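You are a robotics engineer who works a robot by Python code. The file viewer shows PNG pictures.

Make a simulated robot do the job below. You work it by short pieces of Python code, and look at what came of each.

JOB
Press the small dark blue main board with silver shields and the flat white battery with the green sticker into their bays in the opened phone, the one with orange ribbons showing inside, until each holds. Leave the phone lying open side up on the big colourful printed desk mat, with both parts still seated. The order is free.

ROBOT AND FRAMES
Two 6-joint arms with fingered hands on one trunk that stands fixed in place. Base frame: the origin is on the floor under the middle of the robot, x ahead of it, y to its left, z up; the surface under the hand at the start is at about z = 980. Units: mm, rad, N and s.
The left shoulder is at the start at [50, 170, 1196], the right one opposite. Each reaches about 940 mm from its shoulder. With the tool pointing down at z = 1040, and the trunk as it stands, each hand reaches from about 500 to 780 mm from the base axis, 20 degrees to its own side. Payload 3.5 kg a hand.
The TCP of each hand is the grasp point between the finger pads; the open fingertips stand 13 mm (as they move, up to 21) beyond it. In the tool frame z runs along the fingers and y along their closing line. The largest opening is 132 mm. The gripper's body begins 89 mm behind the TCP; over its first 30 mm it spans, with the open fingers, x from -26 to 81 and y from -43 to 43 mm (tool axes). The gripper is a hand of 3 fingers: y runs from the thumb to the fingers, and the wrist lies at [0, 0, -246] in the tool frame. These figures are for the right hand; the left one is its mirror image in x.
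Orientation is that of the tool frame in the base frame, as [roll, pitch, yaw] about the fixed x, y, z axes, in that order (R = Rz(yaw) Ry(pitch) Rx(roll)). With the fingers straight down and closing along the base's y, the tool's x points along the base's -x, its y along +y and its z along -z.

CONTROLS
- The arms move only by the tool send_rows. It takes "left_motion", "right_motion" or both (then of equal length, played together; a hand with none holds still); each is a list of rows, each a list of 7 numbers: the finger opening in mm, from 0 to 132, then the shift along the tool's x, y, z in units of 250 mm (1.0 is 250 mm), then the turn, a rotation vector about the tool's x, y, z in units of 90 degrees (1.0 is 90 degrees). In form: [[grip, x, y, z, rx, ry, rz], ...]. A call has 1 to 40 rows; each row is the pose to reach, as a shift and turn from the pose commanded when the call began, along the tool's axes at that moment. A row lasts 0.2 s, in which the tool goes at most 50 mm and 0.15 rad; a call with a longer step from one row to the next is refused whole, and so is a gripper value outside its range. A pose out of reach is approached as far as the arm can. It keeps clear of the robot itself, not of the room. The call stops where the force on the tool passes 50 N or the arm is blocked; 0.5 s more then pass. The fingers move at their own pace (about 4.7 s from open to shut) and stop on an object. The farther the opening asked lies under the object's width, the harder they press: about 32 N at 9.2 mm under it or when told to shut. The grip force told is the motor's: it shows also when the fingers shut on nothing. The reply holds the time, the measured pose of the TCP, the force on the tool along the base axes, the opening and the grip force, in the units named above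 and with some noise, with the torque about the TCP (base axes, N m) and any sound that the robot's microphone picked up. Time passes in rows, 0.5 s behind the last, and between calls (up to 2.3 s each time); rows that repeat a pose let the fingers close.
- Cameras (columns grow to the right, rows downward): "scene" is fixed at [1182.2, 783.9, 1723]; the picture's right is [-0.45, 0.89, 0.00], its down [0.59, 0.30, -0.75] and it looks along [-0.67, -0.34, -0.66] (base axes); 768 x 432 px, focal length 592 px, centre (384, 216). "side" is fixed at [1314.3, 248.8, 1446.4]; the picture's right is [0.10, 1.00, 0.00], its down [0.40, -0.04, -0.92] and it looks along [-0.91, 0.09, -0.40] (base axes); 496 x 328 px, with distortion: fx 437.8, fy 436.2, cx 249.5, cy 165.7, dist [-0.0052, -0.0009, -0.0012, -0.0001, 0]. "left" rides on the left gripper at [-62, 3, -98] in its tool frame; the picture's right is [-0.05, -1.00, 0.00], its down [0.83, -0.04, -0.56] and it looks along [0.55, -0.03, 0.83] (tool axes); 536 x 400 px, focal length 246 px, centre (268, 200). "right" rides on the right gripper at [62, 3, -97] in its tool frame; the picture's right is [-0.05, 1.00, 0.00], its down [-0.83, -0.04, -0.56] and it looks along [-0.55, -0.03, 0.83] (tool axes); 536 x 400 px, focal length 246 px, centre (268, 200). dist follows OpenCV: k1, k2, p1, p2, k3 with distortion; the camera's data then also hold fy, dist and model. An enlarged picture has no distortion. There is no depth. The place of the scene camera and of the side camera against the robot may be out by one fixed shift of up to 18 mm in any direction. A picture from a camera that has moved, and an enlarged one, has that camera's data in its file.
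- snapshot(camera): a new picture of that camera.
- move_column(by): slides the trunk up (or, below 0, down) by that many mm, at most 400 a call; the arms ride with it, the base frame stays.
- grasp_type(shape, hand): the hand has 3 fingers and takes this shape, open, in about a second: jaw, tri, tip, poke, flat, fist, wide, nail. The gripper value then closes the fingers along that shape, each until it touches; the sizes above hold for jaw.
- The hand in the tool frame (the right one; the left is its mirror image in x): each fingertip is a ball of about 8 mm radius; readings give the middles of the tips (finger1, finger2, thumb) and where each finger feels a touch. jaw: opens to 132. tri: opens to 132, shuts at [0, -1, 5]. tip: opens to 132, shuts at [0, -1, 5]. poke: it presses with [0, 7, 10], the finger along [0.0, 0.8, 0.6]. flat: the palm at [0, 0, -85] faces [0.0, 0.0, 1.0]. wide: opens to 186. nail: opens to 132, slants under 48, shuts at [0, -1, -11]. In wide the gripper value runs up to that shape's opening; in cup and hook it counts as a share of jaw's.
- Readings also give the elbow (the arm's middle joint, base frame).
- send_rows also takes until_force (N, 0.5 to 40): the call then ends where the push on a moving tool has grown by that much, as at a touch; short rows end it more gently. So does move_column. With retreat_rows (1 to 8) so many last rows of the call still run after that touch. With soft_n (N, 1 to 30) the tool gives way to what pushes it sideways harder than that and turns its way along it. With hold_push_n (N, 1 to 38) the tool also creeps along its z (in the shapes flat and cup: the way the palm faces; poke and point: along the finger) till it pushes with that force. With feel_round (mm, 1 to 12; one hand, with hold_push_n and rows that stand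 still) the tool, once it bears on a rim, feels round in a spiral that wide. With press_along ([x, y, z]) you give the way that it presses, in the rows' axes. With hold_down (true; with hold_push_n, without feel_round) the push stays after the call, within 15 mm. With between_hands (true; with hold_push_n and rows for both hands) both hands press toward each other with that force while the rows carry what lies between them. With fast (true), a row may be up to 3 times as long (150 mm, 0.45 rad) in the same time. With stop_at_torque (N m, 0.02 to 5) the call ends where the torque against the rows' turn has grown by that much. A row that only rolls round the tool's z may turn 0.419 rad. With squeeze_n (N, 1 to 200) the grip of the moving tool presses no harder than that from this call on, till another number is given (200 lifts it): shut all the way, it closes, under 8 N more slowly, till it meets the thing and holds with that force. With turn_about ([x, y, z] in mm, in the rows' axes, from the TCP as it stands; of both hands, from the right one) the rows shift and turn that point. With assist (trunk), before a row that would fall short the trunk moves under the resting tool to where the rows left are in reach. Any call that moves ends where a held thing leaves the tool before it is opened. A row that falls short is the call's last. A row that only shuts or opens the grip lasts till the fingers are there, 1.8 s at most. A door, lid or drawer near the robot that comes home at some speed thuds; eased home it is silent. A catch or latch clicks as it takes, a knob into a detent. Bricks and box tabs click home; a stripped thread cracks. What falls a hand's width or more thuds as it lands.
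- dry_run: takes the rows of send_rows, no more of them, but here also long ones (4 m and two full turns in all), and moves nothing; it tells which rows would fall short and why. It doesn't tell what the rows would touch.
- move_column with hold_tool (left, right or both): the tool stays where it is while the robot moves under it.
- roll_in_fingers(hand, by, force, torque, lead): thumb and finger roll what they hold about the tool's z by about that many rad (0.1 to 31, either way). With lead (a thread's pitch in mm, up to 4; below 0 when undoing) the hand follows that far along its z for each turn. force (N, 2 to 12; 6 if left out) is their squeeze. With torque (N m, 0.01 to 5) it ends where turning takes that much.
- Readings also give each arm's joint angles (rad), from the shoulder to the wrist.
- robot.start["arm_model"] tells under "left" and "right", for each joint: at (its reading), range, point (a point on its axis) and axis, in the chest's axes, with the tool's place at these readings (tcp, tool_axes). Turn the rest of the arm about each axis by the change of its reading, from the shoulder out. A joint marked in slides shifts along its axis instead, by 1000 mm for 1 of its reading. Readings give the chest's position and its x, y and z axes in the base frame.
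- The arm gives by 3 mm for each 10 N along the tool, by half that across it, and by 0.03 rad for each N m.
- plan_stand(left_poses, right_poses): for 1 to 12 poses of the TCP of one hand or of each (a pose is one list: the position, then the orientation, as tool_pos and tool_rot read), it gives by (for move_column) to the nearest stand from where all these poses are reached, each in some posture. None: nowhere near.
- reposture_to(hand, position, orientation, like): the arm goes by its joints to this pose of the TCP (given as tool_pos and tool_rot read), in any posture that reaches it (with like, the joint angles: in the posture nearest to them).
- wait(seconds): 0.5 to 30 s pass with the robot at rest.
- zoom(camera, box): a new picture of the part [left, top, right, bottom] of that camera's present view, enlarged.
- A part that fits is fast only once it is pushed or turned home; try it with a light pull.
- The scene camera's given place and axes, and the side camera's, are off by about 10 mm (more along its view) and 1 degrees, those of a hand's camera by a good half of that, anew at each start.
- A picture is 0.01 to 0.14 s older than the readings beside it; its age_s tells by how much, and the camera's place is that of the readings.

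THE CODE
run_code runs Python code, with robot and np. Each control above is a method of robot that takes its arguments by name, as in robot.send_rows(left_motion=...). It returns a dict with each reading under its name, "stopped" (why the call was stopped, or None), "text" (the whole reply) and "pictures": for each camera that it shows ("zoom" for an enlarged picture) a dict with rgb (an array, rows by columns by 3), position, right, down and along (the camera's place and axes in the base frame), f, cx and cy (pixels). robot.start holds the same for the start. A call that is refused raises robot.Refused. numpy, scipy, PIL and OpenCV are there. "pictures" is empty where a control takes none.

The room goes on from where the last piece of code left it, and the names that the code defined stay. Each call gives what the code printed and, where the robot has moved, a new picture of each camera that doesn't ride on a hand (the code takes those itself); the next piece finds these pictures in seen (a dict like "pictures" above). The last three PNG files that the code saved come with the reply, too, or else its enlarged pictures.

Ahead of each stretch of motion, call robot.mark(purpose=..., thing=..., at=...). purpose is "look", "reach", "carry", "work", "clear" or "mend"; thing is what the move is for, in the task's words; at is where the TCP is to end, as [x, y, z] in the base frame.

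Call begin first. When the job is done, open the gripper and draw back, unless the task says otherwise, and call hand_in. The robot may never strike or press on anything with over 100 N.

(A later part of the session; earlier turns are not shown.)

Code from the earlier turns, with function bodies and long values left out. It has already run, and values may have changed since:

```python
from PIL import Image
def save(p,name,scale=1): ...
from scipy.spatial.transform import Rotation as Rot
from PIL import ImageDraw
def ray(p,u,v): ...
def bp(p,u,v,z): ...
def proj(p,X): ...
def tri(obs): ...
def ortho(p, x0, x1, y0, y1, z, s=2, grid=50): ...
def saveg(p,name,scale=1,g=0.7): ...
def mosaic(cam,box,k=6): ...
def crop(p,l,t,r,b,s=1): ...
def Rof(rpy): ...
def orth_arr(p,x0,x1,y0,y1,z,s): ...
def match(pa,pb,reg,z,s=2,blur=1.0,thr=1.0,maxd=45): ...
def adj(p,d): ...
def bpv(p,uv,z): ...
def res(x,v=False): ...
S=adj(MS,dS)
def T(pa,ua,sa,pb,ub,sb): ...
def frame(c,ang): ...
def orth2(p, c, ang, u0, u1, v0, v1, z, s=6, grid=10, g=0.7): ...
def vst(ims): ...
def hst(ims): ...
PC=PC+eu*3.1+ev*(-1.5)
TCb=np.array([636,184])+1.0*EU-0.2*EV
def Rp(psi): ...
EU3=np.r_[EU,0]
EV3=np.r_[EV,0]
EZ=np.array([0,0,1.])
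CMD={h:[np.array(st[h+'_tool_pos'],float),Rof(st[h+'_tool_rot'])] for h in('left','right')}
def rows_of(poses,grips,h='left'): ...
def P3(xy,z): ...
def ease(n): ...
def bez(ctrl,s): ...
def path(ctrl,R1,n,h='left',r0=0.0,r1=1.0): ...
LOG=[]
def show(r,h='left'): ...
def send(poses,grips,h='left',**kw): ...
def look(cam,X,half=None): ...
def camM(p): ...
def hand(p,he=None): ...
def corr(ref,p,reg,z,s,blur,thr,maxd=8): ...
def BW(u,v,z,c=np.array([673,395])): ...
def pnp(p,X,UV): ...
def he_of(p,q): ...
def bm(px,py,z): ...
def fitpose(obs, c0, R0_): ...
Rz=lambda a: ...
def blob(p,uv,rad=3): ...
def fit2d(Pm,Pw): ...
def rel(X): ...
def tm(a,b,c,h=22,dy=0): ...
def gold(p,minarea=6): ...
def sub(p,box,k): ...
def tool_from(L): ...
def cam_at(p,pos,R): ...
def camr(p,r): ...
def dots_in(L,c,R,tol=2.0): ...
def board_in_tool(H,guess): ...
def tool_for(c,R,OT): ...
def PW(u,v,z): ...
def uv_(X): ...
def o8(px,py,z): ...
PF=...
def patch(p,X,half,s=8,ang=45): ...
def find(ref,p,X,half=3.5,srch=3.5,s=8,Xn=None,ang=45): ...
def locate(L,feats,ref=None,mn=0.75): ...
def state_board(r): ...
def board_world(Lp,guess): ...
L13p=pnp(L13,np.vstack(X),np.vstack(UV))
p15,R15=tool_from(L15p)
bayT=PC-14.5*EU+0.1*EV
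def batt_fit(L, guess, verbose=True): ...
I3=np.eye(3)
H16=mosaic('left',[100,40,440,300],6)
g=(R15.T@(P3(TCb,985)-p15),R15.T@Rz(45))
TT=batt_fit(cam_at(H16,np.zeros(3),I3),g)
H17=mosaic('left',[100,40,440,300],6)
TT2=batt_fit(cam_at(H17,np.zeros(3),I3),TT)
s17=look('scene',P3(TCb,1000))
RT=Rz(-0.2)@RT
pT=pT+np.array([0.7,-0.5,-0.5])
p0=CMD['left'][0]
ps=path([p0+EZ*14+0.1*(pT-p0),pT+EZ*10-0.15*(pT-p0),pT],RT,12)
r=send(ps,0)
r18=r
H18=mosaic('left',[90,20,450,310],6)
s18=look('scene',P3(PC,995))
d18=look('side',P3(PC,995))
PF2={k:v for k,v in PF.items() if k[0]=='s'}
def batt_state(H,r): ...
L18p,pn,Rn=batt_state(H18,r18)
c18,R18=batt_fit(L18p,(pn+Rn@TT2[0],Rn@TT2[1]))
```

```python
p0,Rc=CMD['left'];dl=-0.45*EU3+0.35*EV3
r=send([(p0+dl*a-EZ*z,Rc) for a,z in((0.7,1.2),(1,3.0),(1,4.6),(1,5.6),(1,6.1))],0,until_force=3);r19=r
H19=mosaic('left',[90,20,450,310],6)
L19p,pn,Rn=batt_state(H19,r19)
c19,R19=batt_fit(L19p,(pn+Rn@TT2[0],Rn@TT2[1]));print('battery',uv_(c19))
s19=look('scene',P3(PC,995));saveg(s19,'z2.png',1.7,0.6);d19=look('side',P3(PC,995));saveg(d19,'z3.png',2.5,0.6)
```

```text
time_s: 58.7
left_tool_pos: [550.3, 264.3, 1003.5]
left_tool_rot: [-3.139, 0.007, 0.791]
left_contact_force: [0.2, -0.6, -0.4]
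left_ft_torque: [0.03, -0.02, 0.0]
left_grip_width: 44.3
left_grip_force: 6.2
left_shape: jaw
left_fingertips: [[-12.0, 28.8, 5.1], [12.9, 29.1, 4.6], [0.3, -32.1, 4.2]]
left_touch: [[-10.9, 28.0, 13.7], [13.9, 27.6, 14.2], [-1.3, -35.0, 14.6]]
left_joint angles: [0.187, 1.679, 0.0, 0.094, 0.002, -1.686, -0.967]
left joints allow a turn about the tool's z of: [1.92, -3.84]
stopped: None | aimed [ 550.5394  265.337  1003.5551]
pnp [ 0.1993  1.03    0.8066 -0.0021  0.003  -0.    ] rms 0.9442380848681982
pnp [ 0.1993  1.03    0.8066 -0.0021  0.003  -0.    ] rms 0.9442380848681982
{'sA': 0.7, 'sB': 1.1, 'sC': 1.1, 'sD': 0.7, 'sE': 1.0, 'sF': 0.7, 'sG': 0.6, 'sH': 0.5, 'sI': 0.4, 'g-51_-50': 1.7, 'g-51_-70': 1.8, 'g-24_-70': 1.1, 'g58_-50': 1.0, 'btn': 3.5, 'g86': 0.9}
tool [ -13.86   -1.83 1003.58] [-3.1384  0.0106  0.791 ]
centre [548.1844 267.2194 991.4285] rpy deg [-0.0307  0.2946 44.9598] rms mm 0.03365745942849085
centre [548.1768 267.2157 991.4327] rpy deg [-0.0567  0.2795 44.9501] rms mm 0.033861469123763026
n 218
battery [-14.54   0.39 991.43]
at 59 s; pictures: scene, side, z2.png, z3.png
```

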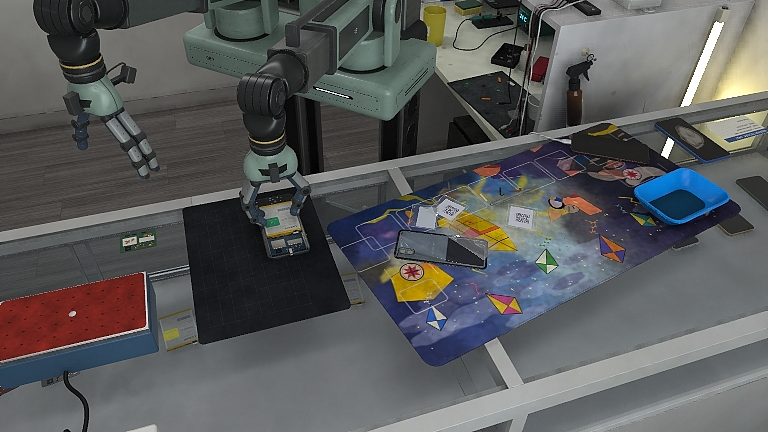

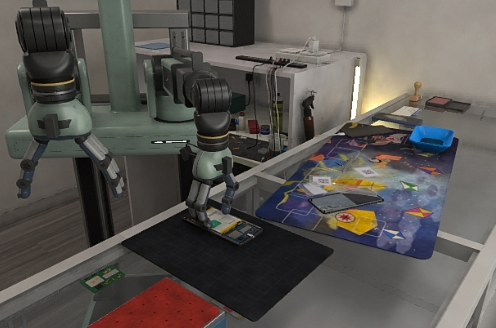

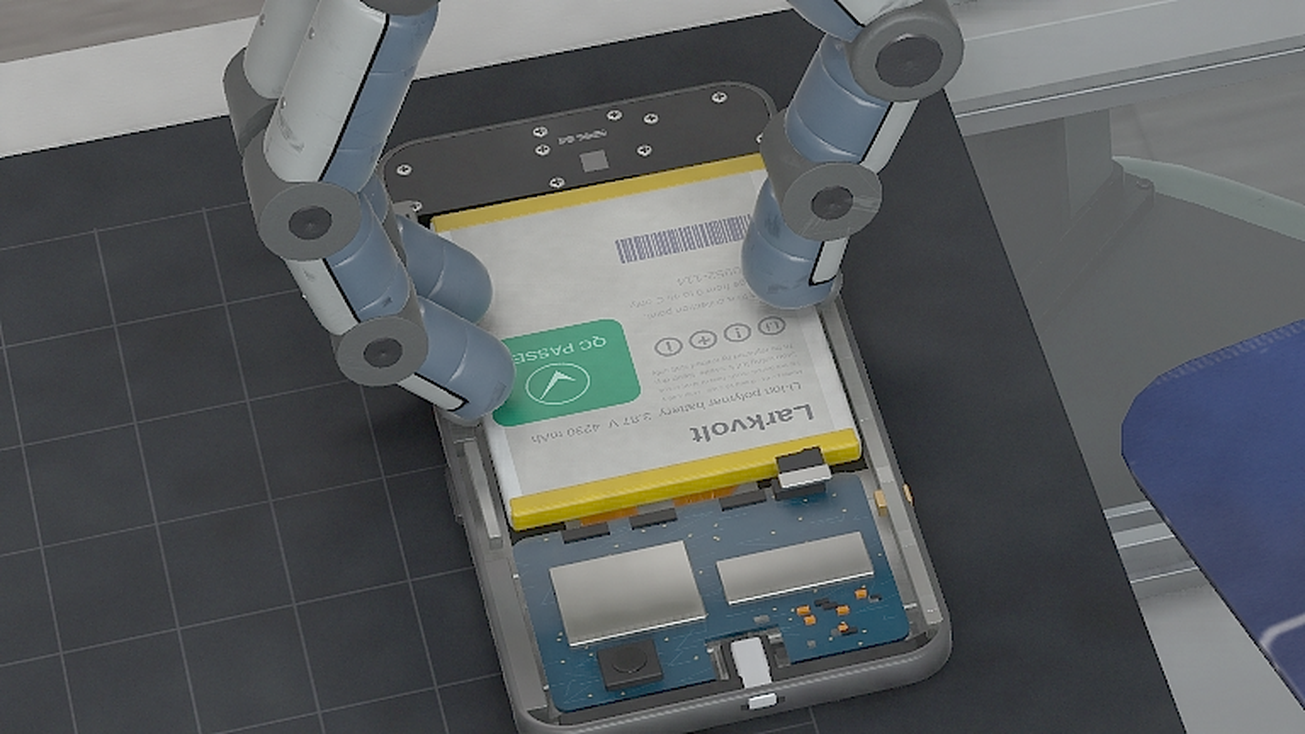

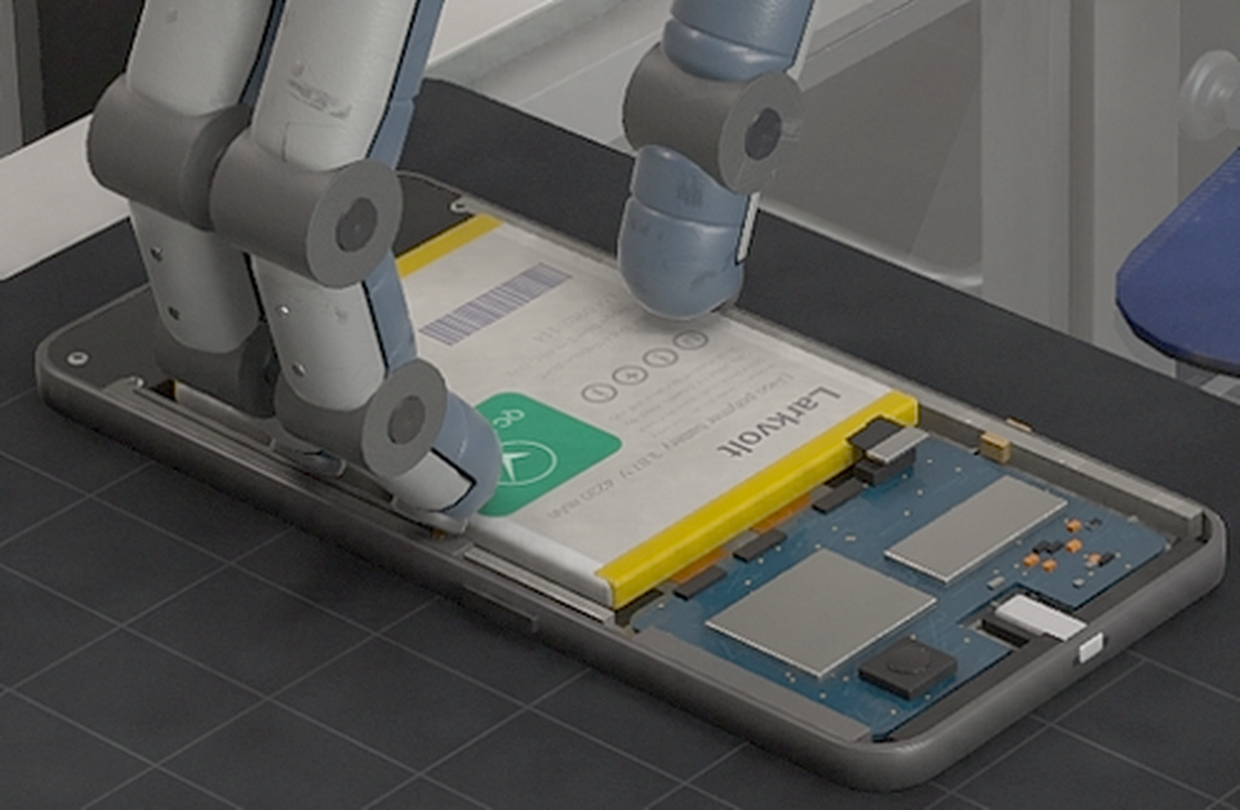

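```python
p0,Rc=CMD['left']
pP=p0+EV3*1.5-EU3*0.7+EZ*2.2
robot.mark(purpose='work',thing='flat white battery with the green sticker',at=[float(pP[0]),float(pP[1]),1004.5])
ps=[(p0-EZ*0.3-EU3*0.3-EV3*0.2,Rc),(p0-EZ*0.3-EU3*0.3-EV3*0.2,Rc),(p0+EZ*1,Rc),(p0+EZ*4,Rc),(p0+EZ*6,Rc)]+[((p0+EZ*6.5)*(1-s)+pP*s,Rc) for s in (0,0.08,0.22,0.42,0.65,0.86,1)]
r=send(ps,[0,50,50,50,50]+[20]*7,squeeze_n=200);r20=r
H20=mosaic('left',[90,20,450,310],6)
L20p,pn,Rn=batt_state(H20,r20)
c20,R20=batt_fit(L20p,(c19-EZ*0.8,Rz(45)));print('battery',uv_(c20))
s20=look('scene',P3(PC,995));saveg(s20,'z2.png',1.7,0.6);d20=look('side',P3(PC,995));saveg(d20,'z3.png',2.5,0.6)
```

```text
time_s: 63.0
left_tool_pos: [548.8, 266.1, 1006.6]
left_tool_rot: [-3.139, 0.007, 0.791]
left_contact_force: [-0.6, 0.5, -0.2]
left_ft_torque: [-0.02, -0.01, 0.02]
left_grip_width: 19.4
left_grip_force: 0.0
left_shape: jaw
left_fingertips: [[-11.8, 16.6, 5.1], [12.2, 17.8, 4.3], [-0.1, -20.0, 3.9]]
left_joint angles: [0.188, 1.684, 0.0, 0.093, 0.002, -1.691, -0.969]
left joints allow a turn about the tool's z of: [1.92, -3.84]
stopped: None | aimed [ 548.9838  265.9026 1005.7551]
pnp [ 0.2599  0.1126  0.0514 -0.0024  0.0021 -0.0007] rms 1.069703840404707
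pnp [ 0.2599  0.1126  0.0514 -0.0024  0.0021 -0.0007] rms 1.069703840404707
{'sA': 1.4, 'sB': 1.2, 'sC': 1.0, 'sD': 1.2, 'sE': 1.9, 'sF': 1.8, 'sG': 1.5, 'sH': 0.8, 'sI': 0.9, 'g-51_-50': 0.4, 'g-51_-70': 1.3, 'g-24_-50': 0.7, 'g-24_-70': 0.6, 'btn': 3.4, 'g86': 1.9}
tool [ -14.21   -0.31 1005.95] [-3.1392  0.0102  0.7903]
centre [548.4869 265.86   989.9995] rpy deg [-0.1544  0.0114 45.0724] rms mm 0.03164368007380677
centre [548.4839 265.8555 990.009 ] rpy deg [-0.1598  0.0082 45.0488] rms mm 0.04182572109789624
n 118
battery [-15.28  -0.79 990.01]
at 63 s; pictures: scene, side, z2.png, z3.png
```

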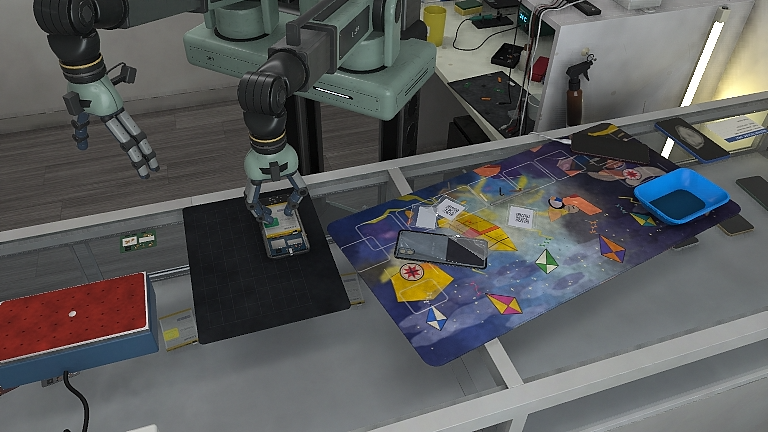

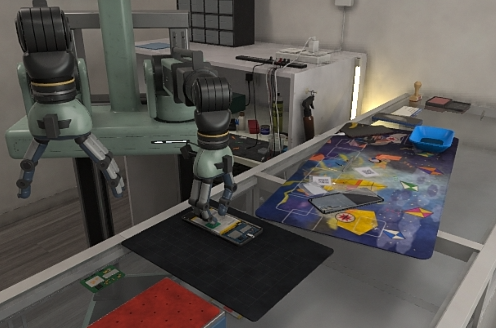

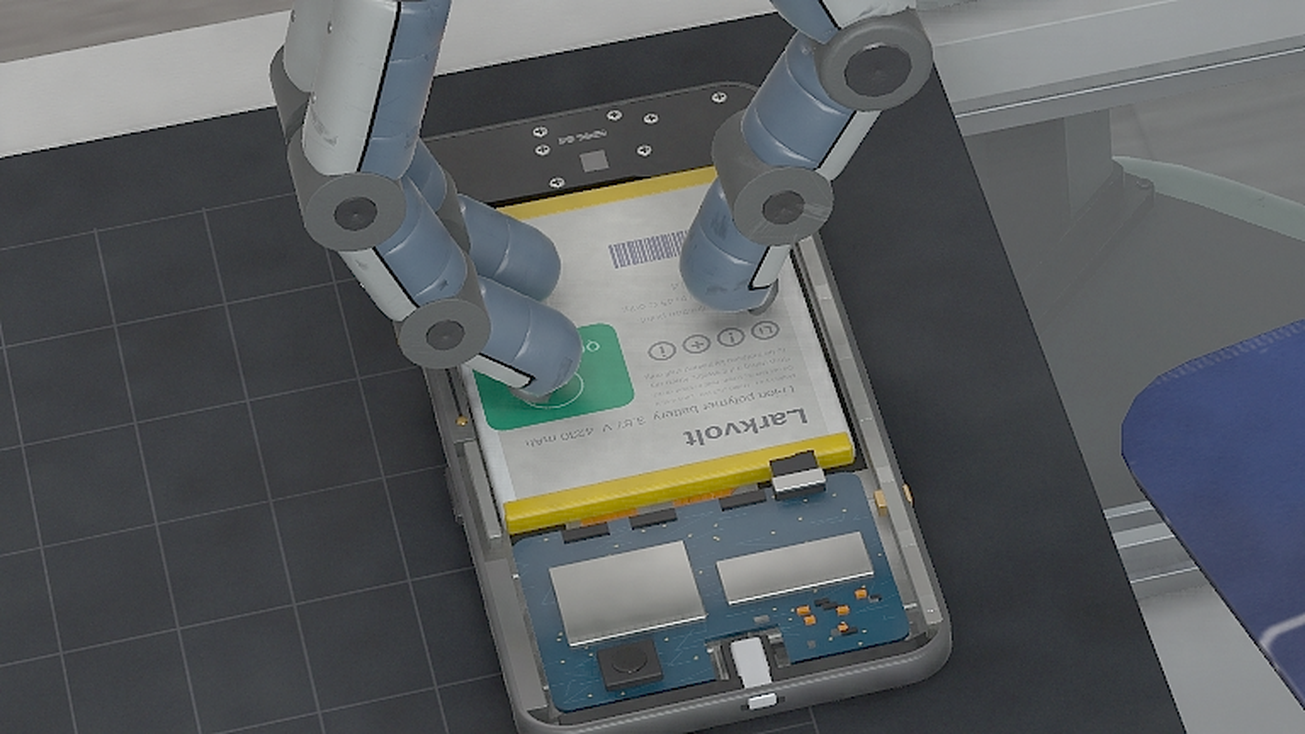

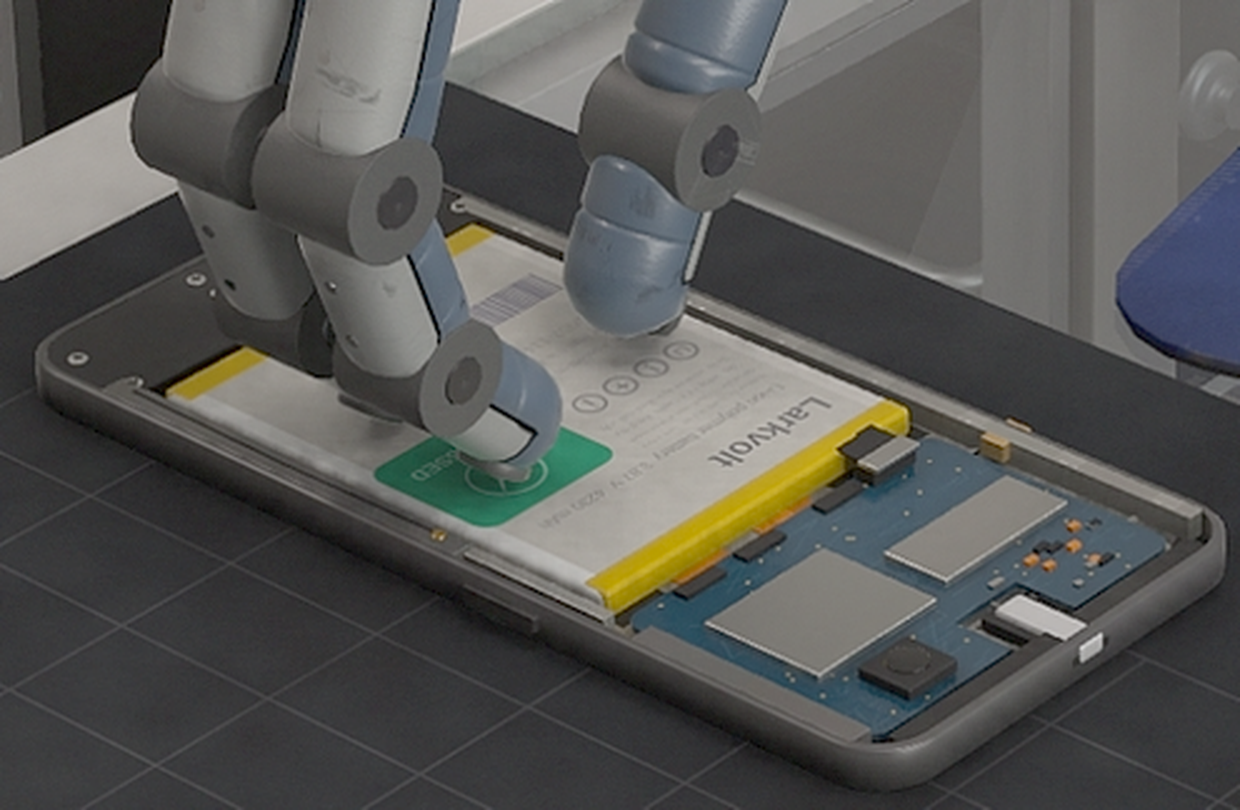

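```python
Rq=Rc@Rot.from_rotvec([-0.010,0.006,0]).as_matrix();print(Rot.from_matrix(Rc).as_euler('xyz'),Rot.from_matrix(Rq).as_euler('xyz'))
r=send([(pP,Rq)]*8,20,hold_push_n=15);r21=r
d21=look('side',P3(PC,995));saveg(d21,'z3.png',2.5,0.6)
```

```text
[-3.1407  0.0059  0.788 ] [ 3.1325 -0.0001  0.7881]
time_s: 65.0
left_tool_pos: [550.0, 265.5, 1004.9]
left_tool_rot: [3.138, 0.0, 0.792]
left_contact_force: [-0.9, 0.9, 14.2]
left_mean force: [-0.83, 0.79, 14.55]
left_ft_torque: [0.08, 0.11, 0.0]
left_grip_width: 20.6
left_grip_force: 0.0
left_shape: jaw
left_fingertips: [[-12.1, 18.7, 5.2], [12.2, 17.8, 4.3], [-0.1, -20.0, 3.9]]
left_touch: [[-12.7, 16.9, 13.9], [10.5, 17.4, 13.7], [-0.4, -20.9, 13.9]]
left_joint angles: [0.19, 1.679, 0.0, 0.091, 0.003, -1.676, -0.969]
left joints allow a turn about the tool's z of: [1.92, -3.84]
heard: snap
stopped: None | aimed [ 548.9838  265.9026 1005.7551]
at 65 s; pictures: scene, side, z3.png
```

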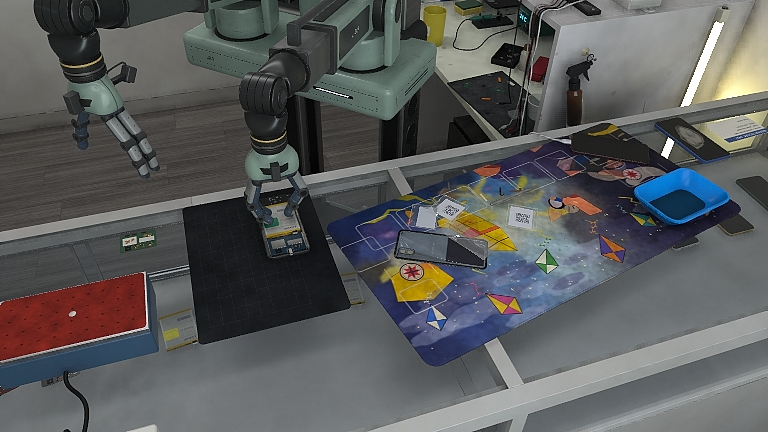

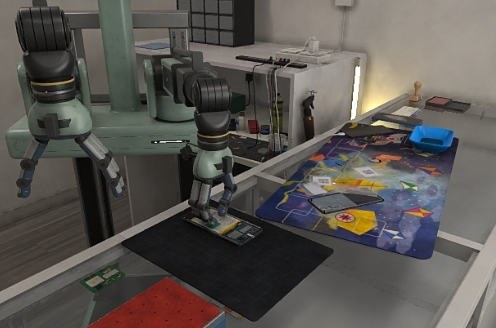

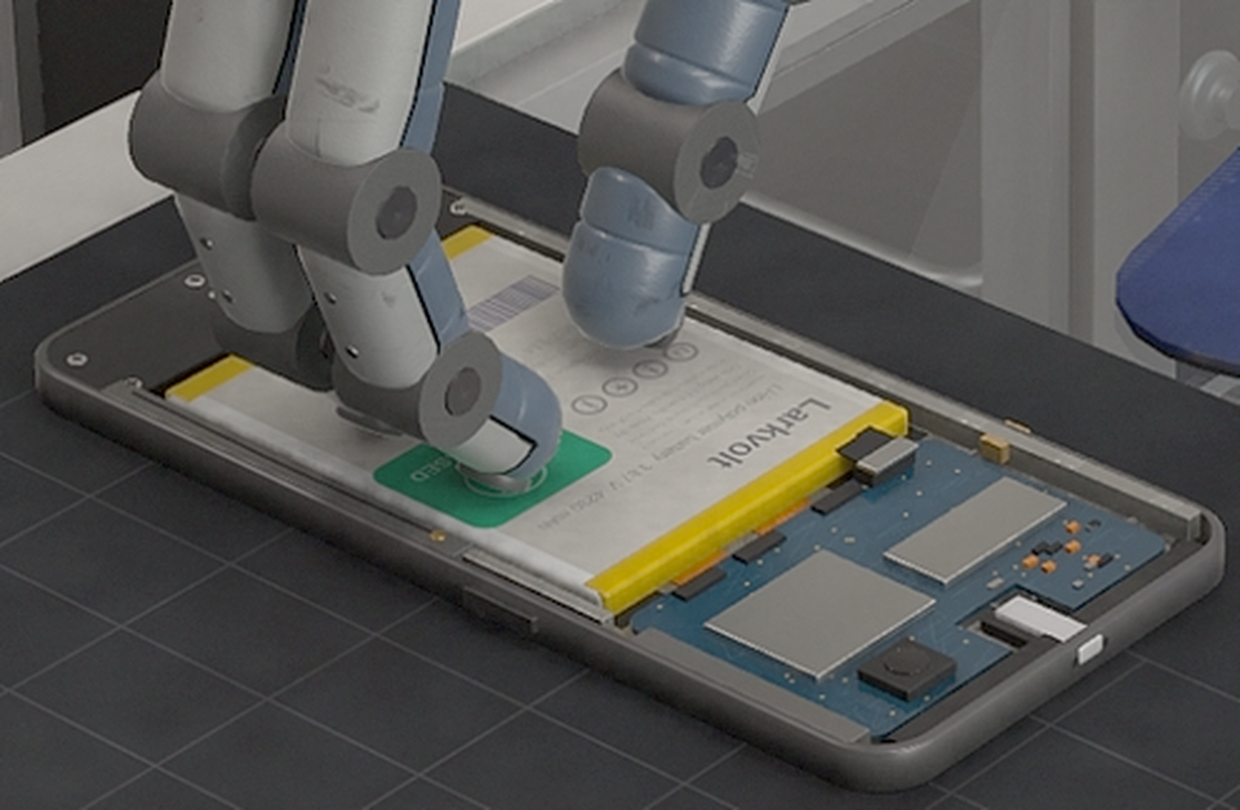

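```python
CMD['left']=[pP.copy(),Rq]
robot.mark(purpose='work',thing='flat white battery with the green sticker',at=[float(pP[0]+2.1),float(pP[1]+2.1),1005.0])
r=send([(pP+EU3*s,Rq) for s in (0,0,0,0.7,1.8,3.0)],20,hold_push_n=3.5);r22=r
H22=mosaic('left',[90,20,450,310],6)
L22p,pn,Rn=batt_state(H22,r22)
c22,R22=batt_fit(L22p,(c20,R20));print('battery',uv_(c22))
s22=look('scene',P3(PC,995));saveg(s22,'z2.png',1.7,0.6)
```

```text
time_s: 66.9
left_tool_pos: [551.9, 266.2, 1004.3]
left_tool_rot: [3.135, 0.001, 0.79]
left_contact_force: [0.0, -0.9, 3.1]
left_ft_torque: [0.02, 0.03, 0.03]
left_grip_width: 20.1
left_grip_force: 0.1
left_shape: jaw
left_fingertips: [[-12.1, 18.7, 5.2], [12.7, 19.0, 6.3], [-0.1, -20.0, 3.9]]
left_touch: [-, [14.0, 17.7, 14.8], [1.6, -21.8, 14.6]]
left_joint angles: [0.195, 1.681, 0.0, 0.093, 0.007, -1.679, -0.974]
left joints allow a turn about the tool's z of: [1.92, -3.84]
stopped: None | aimed [ 551.1051  268.024  1005.7551]
pnp [-1.6025  1.5027  0.7187 -0.0022  0.0024  0.0031] rms 0.7862083519623958
pnp [-1.6025  1.5027  0.7187 -0.0022  0.0024  0.0031] rms 0.7862083519623958
{'sA': 1.2, 'sB': 0.7, 'sC': 0.9, 'sD': 0.9, 'sE': 1.3, 'sF': 1.3, 'sG': 0.8, 'sH': 2.0, 'sI': 0.8, 'g-51_-50': 0.7, 'g-51_-70': 1.1, 'g-24_-50': 0.6, 'g-24_-70': 0.8, 'btn': 1.5, 'g86': 1.2}
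tool [ -12.3     0.15 1004.31] [3.1351 0.0043 0.7931]
centre [548.4446 265.9386 990.0951] rpy deg [-0.1738 -0.0529 45.163 ] rms mm 0.021941292213308056
centre [548.4659 265.9719 990.0094] rpy deg [-0.1659 -0.1311 45.1601] rms mm 0.03230417634995425
n 84
battery [-15.21  -0.69 990.01]
at 67 s; pictures: scene, side, z2.png
```

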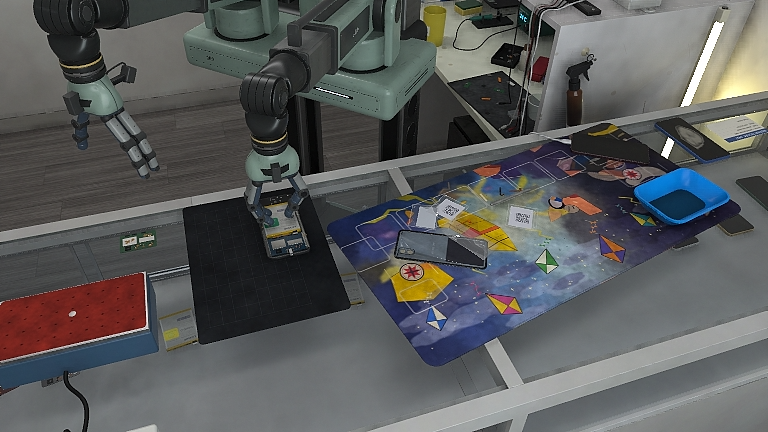

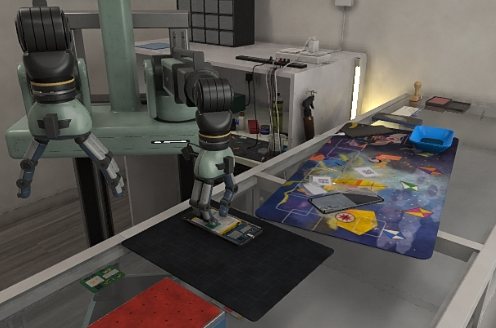

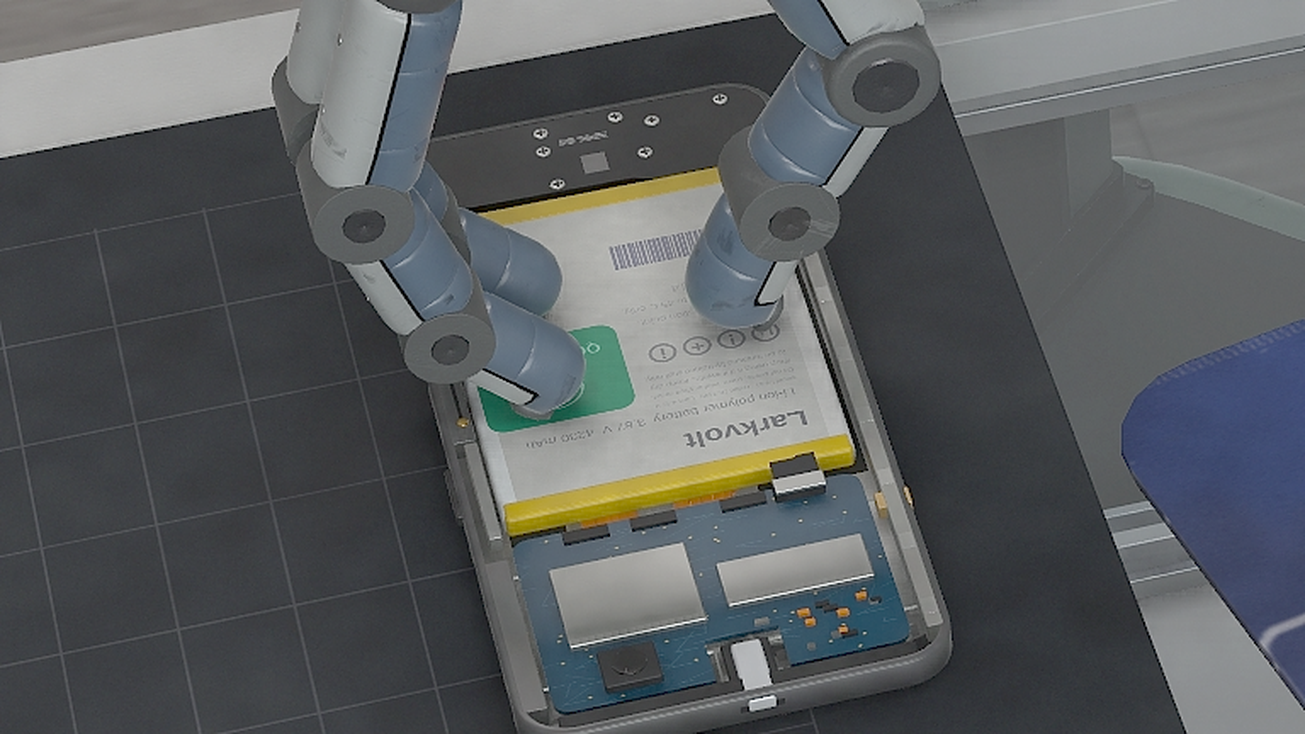

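```python
p0=P3((pP+EU3*3)[:2],1003.6);CMD['left']=[p0,Rq]
Rk=Rq@Rot.from_rotvec([-0.008,0,0]).as_matrix()
pK=P3((p0+EU3*4.3+EV3*0.5)[:2],997.6)
robot.mark(purpose='reach',thing='opened phone',at=[float(v) for v in pK])
zz=[1007,1010,1011.3,1011.7,1011.7,1011.4,1011,1010.3,1009.3,1008,1006.4,1004,1001,998.7,997.6]
ss=np.clip(np.arange(1,16)/12,0,1)
r=send([(P3((p0*(1-s)+pK*s)[:2],z),Rk) for s,z in zip(ss,zz)],[20]+list(np.minimum(82,20+6*np.arange(1,15))))
r=send([(pK,Rk)]*2,82,hold_push_n=2.5);r23=r
s23=look('scene',P3(PC,995));saveg(s23,'z2.png',1.7,0.6)
h23=robot.zoom(camera='left',box=[100,70,440,324])['pictures']['zoom'];saveg(h23,'z1.png',2.2,0.6)
```

```text
time_s: 71.3
left_tool_pos: [553.0, 270.3, 997.7]
left_tool_rot: [3.125, 0.005, 0.792]
left_contact_force: [-0.1, 0.5, 0.8]
left_ft_torque: [0.0, 0.01, -0.01]
left_grip_width: 79.6
left_grip_force: 0.0
left_shape: jaw
left_fingertips: [[-11.9, 49.5, 4.7], [12.3, 47.9, 5.2], [-0.6, -49.9, 3.9]]
left_touch: [-, -, [3.9, -55.1, 13.0]]
left_joint angles: [0.206, 1.665, 0.0, 0.094, 0.016, -1.66, -0.984]
left joints allow a turn about the tool's z of: [1.92, -3.84]
stopped: None | aimed [553.7921 271.4181 997.6   ]
time_s: 71.9
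left_tool_pos: [552.5, 270.3, 997.6]
left_tool_rot: [3.125, 0.005, 0.792]
left_contact_force: [1.0, 0.3, 1.2]
left_mean force: [-0.11, -0.24, 0.97]
left_ft_torque: [0.08, 0.05, 0.04]
left_grip_width: 79.6
left_grip_force: 0.1
left_shape: jaw
left_fingertips: [[-11.9, 49.5, 4.7], [12.3, 47.9, 5.2], [-0.6, -49.9, 3.9]]
left_touch: [-, -, [1.7, -55.9, 13.0]]
left_joint angles: [0.206, 1.665, 0.0, 0.094, 0.016, -1.66, -0.983]
left joints allow a turn about the tool's z of: [1.92, -3.84]
stopped: None | aimed [553.7921 271.4181 997.6   ]
at 72 s; pictures: scene, side, z2.png, z1.png
```

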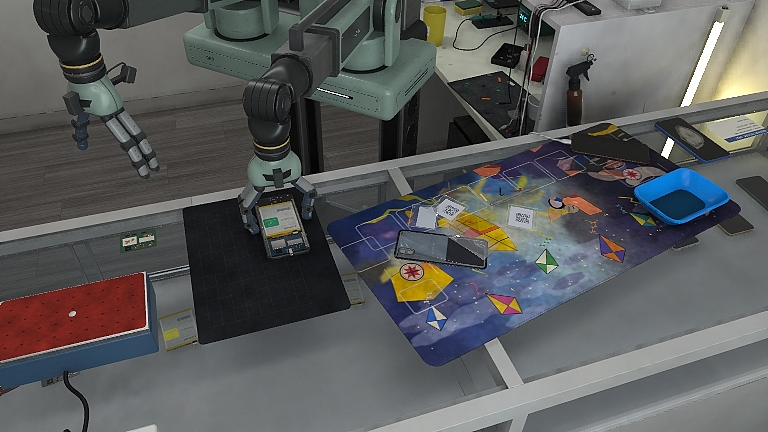

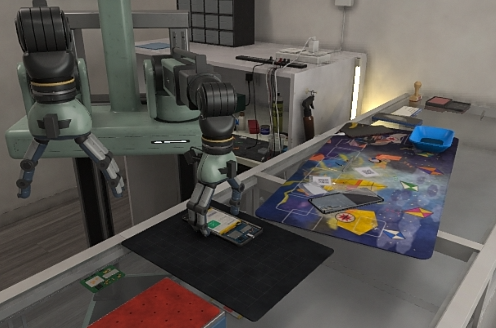

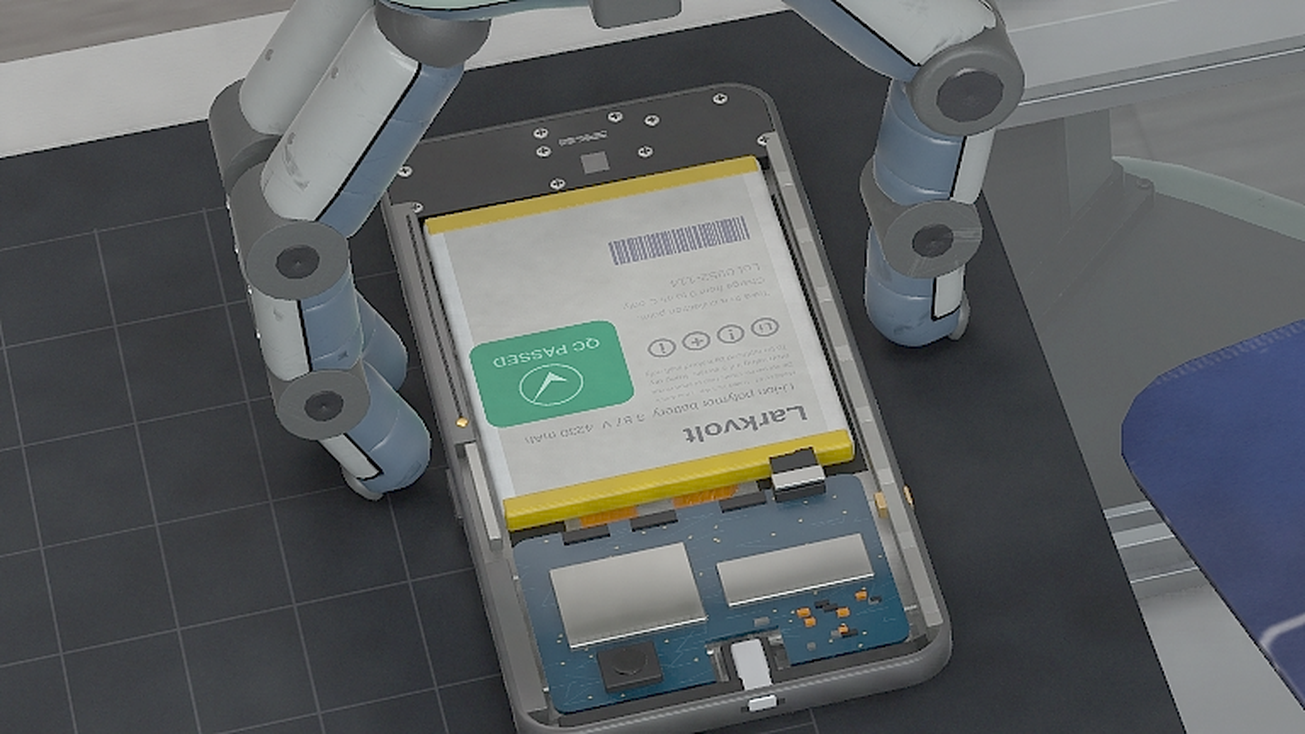

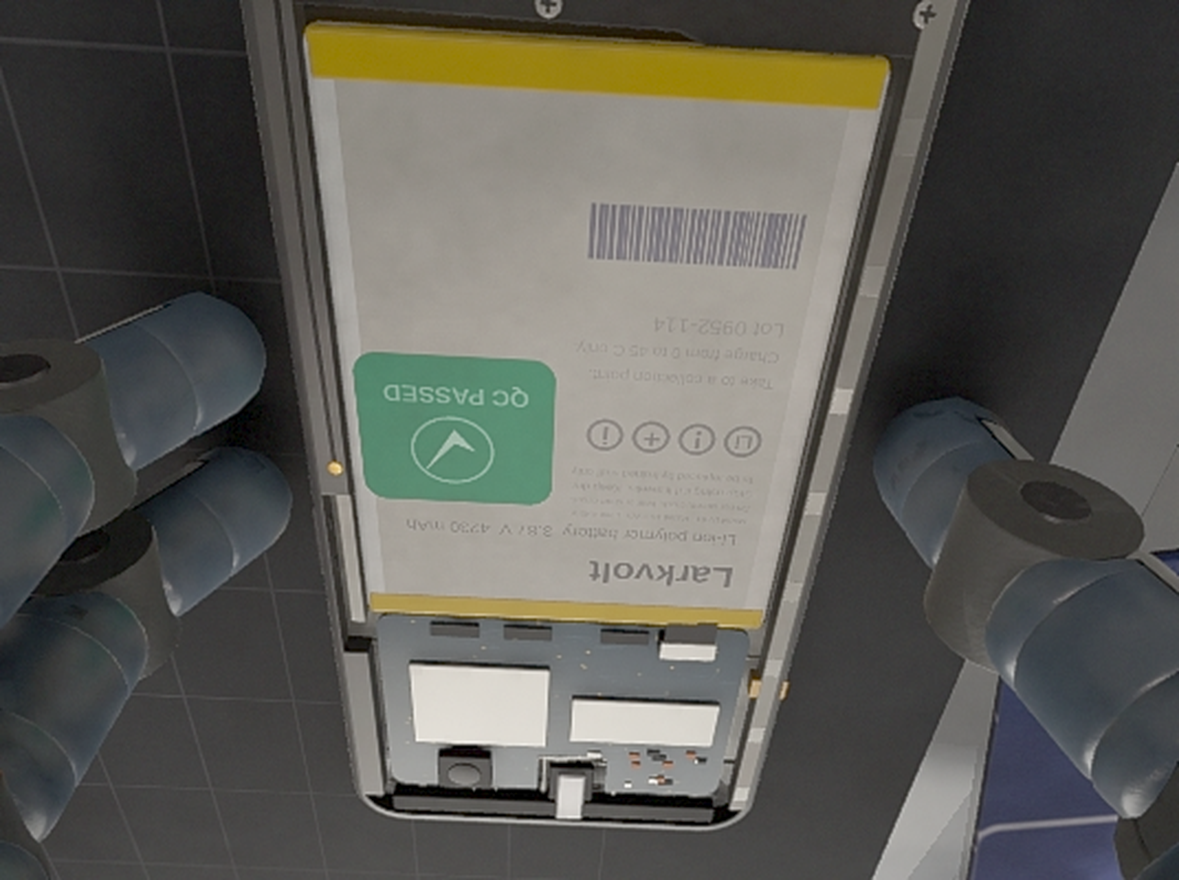

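```python
H23=mosaic('left',[90,0,450,310],6)
L23p,pn,Rn=batt_state(H23,r23)
c23,R23=batt_fit(L23p,(c20,R20));print('battery',uv_(c23))
d23=look('side',P3(PC,995))
vst([Image.fromarray((255*(crop(d,30,60,430,270,3.3)['rgb']/255.)**.6).astype(np.uint8)) for d in (d21,d23)]).save('z1.png')
for r_ in LOG[-4:]: print([l for l in r_['text'].split('\n') if 'heard' in l])
```

```text
pnp [ 0.6801  1.3115 -0.5733 -0.0008  0.0029  0.0012] rms 1.0636761828351813
pnp [ 0.6801  1.3115 -0.5733 -0.0008  0.0029  0.0012] rms 1.0636761828351813
{'sA': 2.9, 'sB': 0.6, 'sC': 0.5, 'sD': 2.6, 'sE': 1.5, 'sF': 1.8, 'sG': 0.6, 'sH': 1.4, 'sI': 1.2, 'g-51_-50': 1.6, 'g-24_-70': 1.2, 'g58_-50': 0.6, 'g58_-70': 0.7, 'btn': 1.9, 'g86': 0.7}
tool [ -7.43   0.88 996.36] [3.1265 0.0076 0.7932]
centre [547.8592 265.3774 990.5562] rpy deg [-0.2248  0.0122 45.1583] rms mm 0.0353648822167829
centre [547.8621 265.3811 990.5429] rpy deg [-0.2233 -0.02   45.1484] rms mm 0.0395807497730386
n 236
battery [-16.06  -0.69 990.54]
['heard: snap']
[]
[]
[]
at 72 s; pictures: z1.png
```

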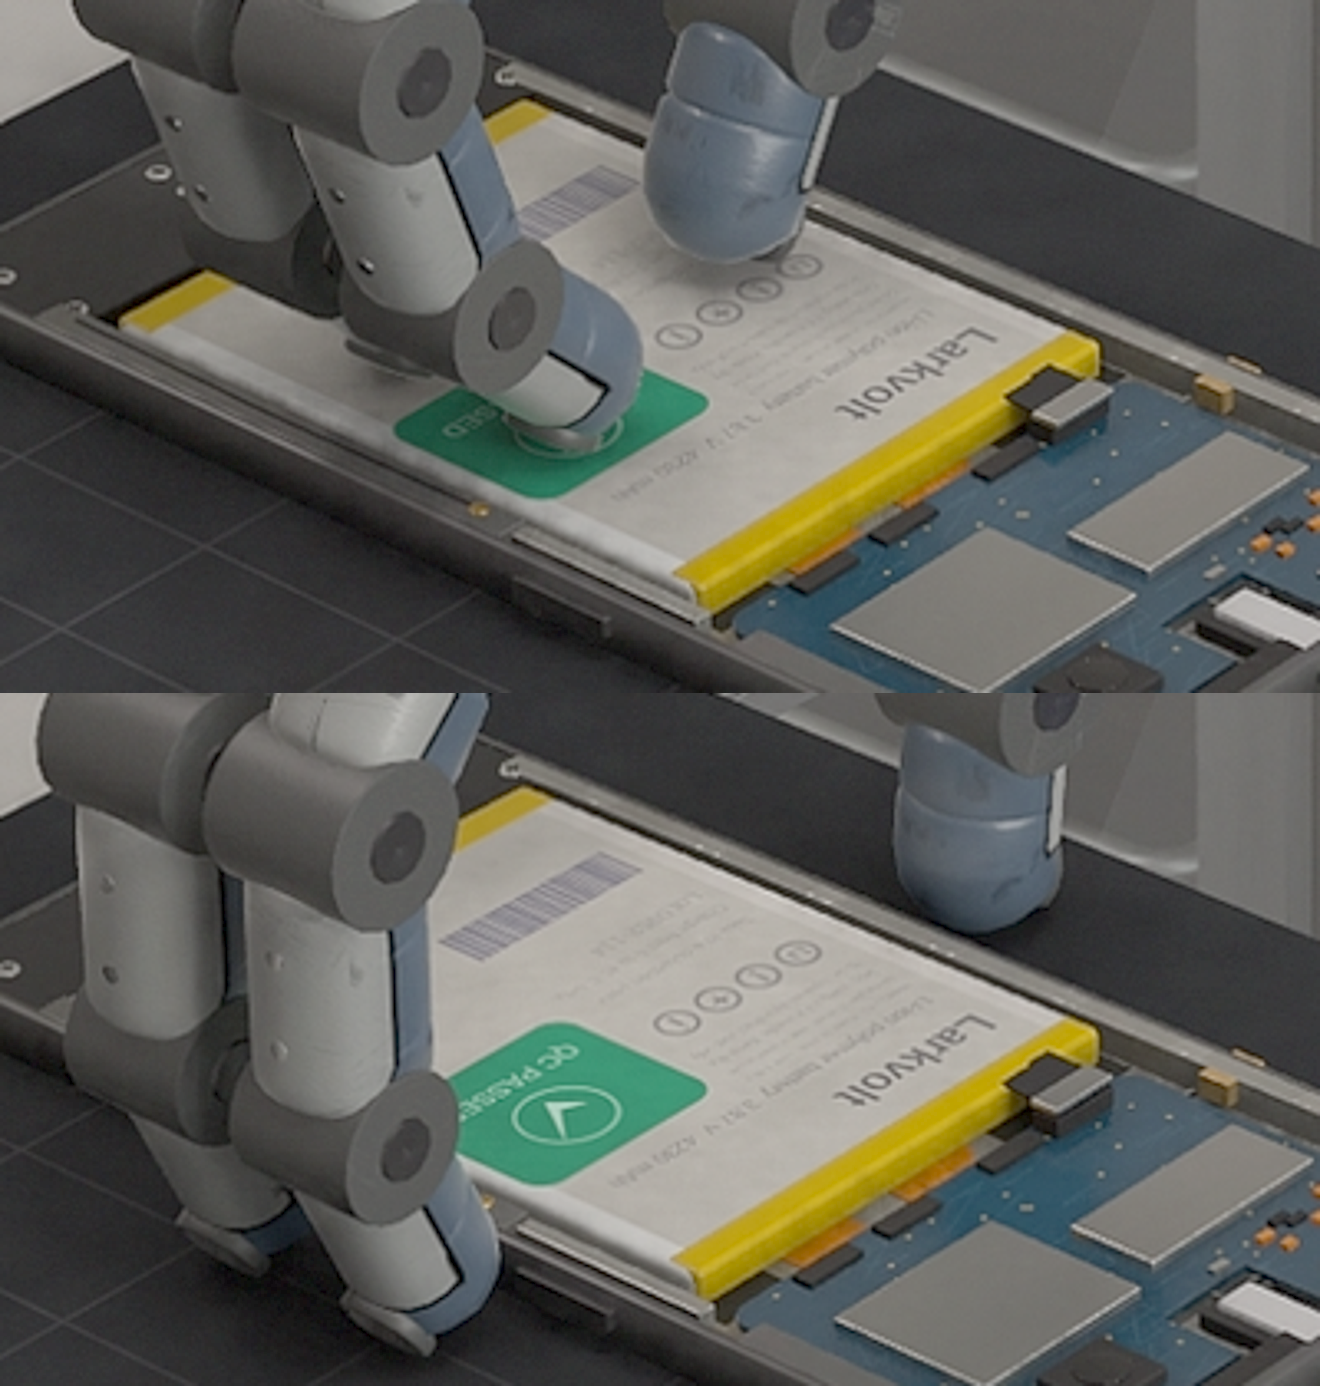

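```python
CMD['left']=[P3(pK[:2],997.2),Rk]
p0=CMD['left'][0]
r=send([(p0,Rk)]*2,0,squeeze_n=10);r24=r
s24=look('scene',P3(PC,995));saveg(s24,'z2.png',1.7,0.6)
h24=robot.zoom(camera='left',box=[100,70,440,324])['pictures']['zoom'];saveg(h24,'z1.png',2.2,0.6)
im=ortho(S,380,760,320,820,983,2.4);d=ImageDraw.Draw(im)
DC,DA=np.array([566,618.]),112
c,eu,ev=frame(DC,DA);pts=[c+i*81.5*eu+j*37.5*ev for i,j in((1,1),(1,-1),(-1,-1),(-1,1),(1,1))]
px=lambda p:((820-p[1])*2.4,(760-p[0])*2.4)
d.line([px(p) for p in pts],fill=(255,0,0),width=2)
for a,b in((-7.4,52),(-19.4,-51),(4.6,-51)):
    q=px(c+a*eu+b*ev);d.ellipse([q[0]-22,q[1]-22,q[0]+22,q[1]+22],outline=(0,255,0),width=2)
im.save('z3.png')
```

```text
time_s: 73.3
left_tool_pos: [553.0, 270.0, 997.7]
left_tool_rot: [3.127, 0.005, 0.792]
left_contact_force: [0.7, -0.7, 3.5]
left_mean force: [0.26, -0.24, 2.23]
left_ft_torque: [0.09, 0.01, 0.05]
left_grip_width: 71.2
left_grip_force: 5.4
left_shape: jaw
left_fingertips: [[-12.1, 42.5, 4.8], [11.6, 43.7, 4.3], [0.6, -45.7, 4.0]]
left_touch: [[-11.0, 36.4, 8.1], [11.3, 36.8, 7.8], [0.5, -42.6, 8.9]]
left_joint angles: [0.204, 1.665, 0.0, 0.094, 0.014, -1.662, -0.983]
left joints allow a turn about the tool's z of: [1.92, -3.84]
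stopped: None | aimed [553.7921 271.4181 997.2   ]
at 73 s; pictures: scene, side, z2.png, z1.png, z3.png
```

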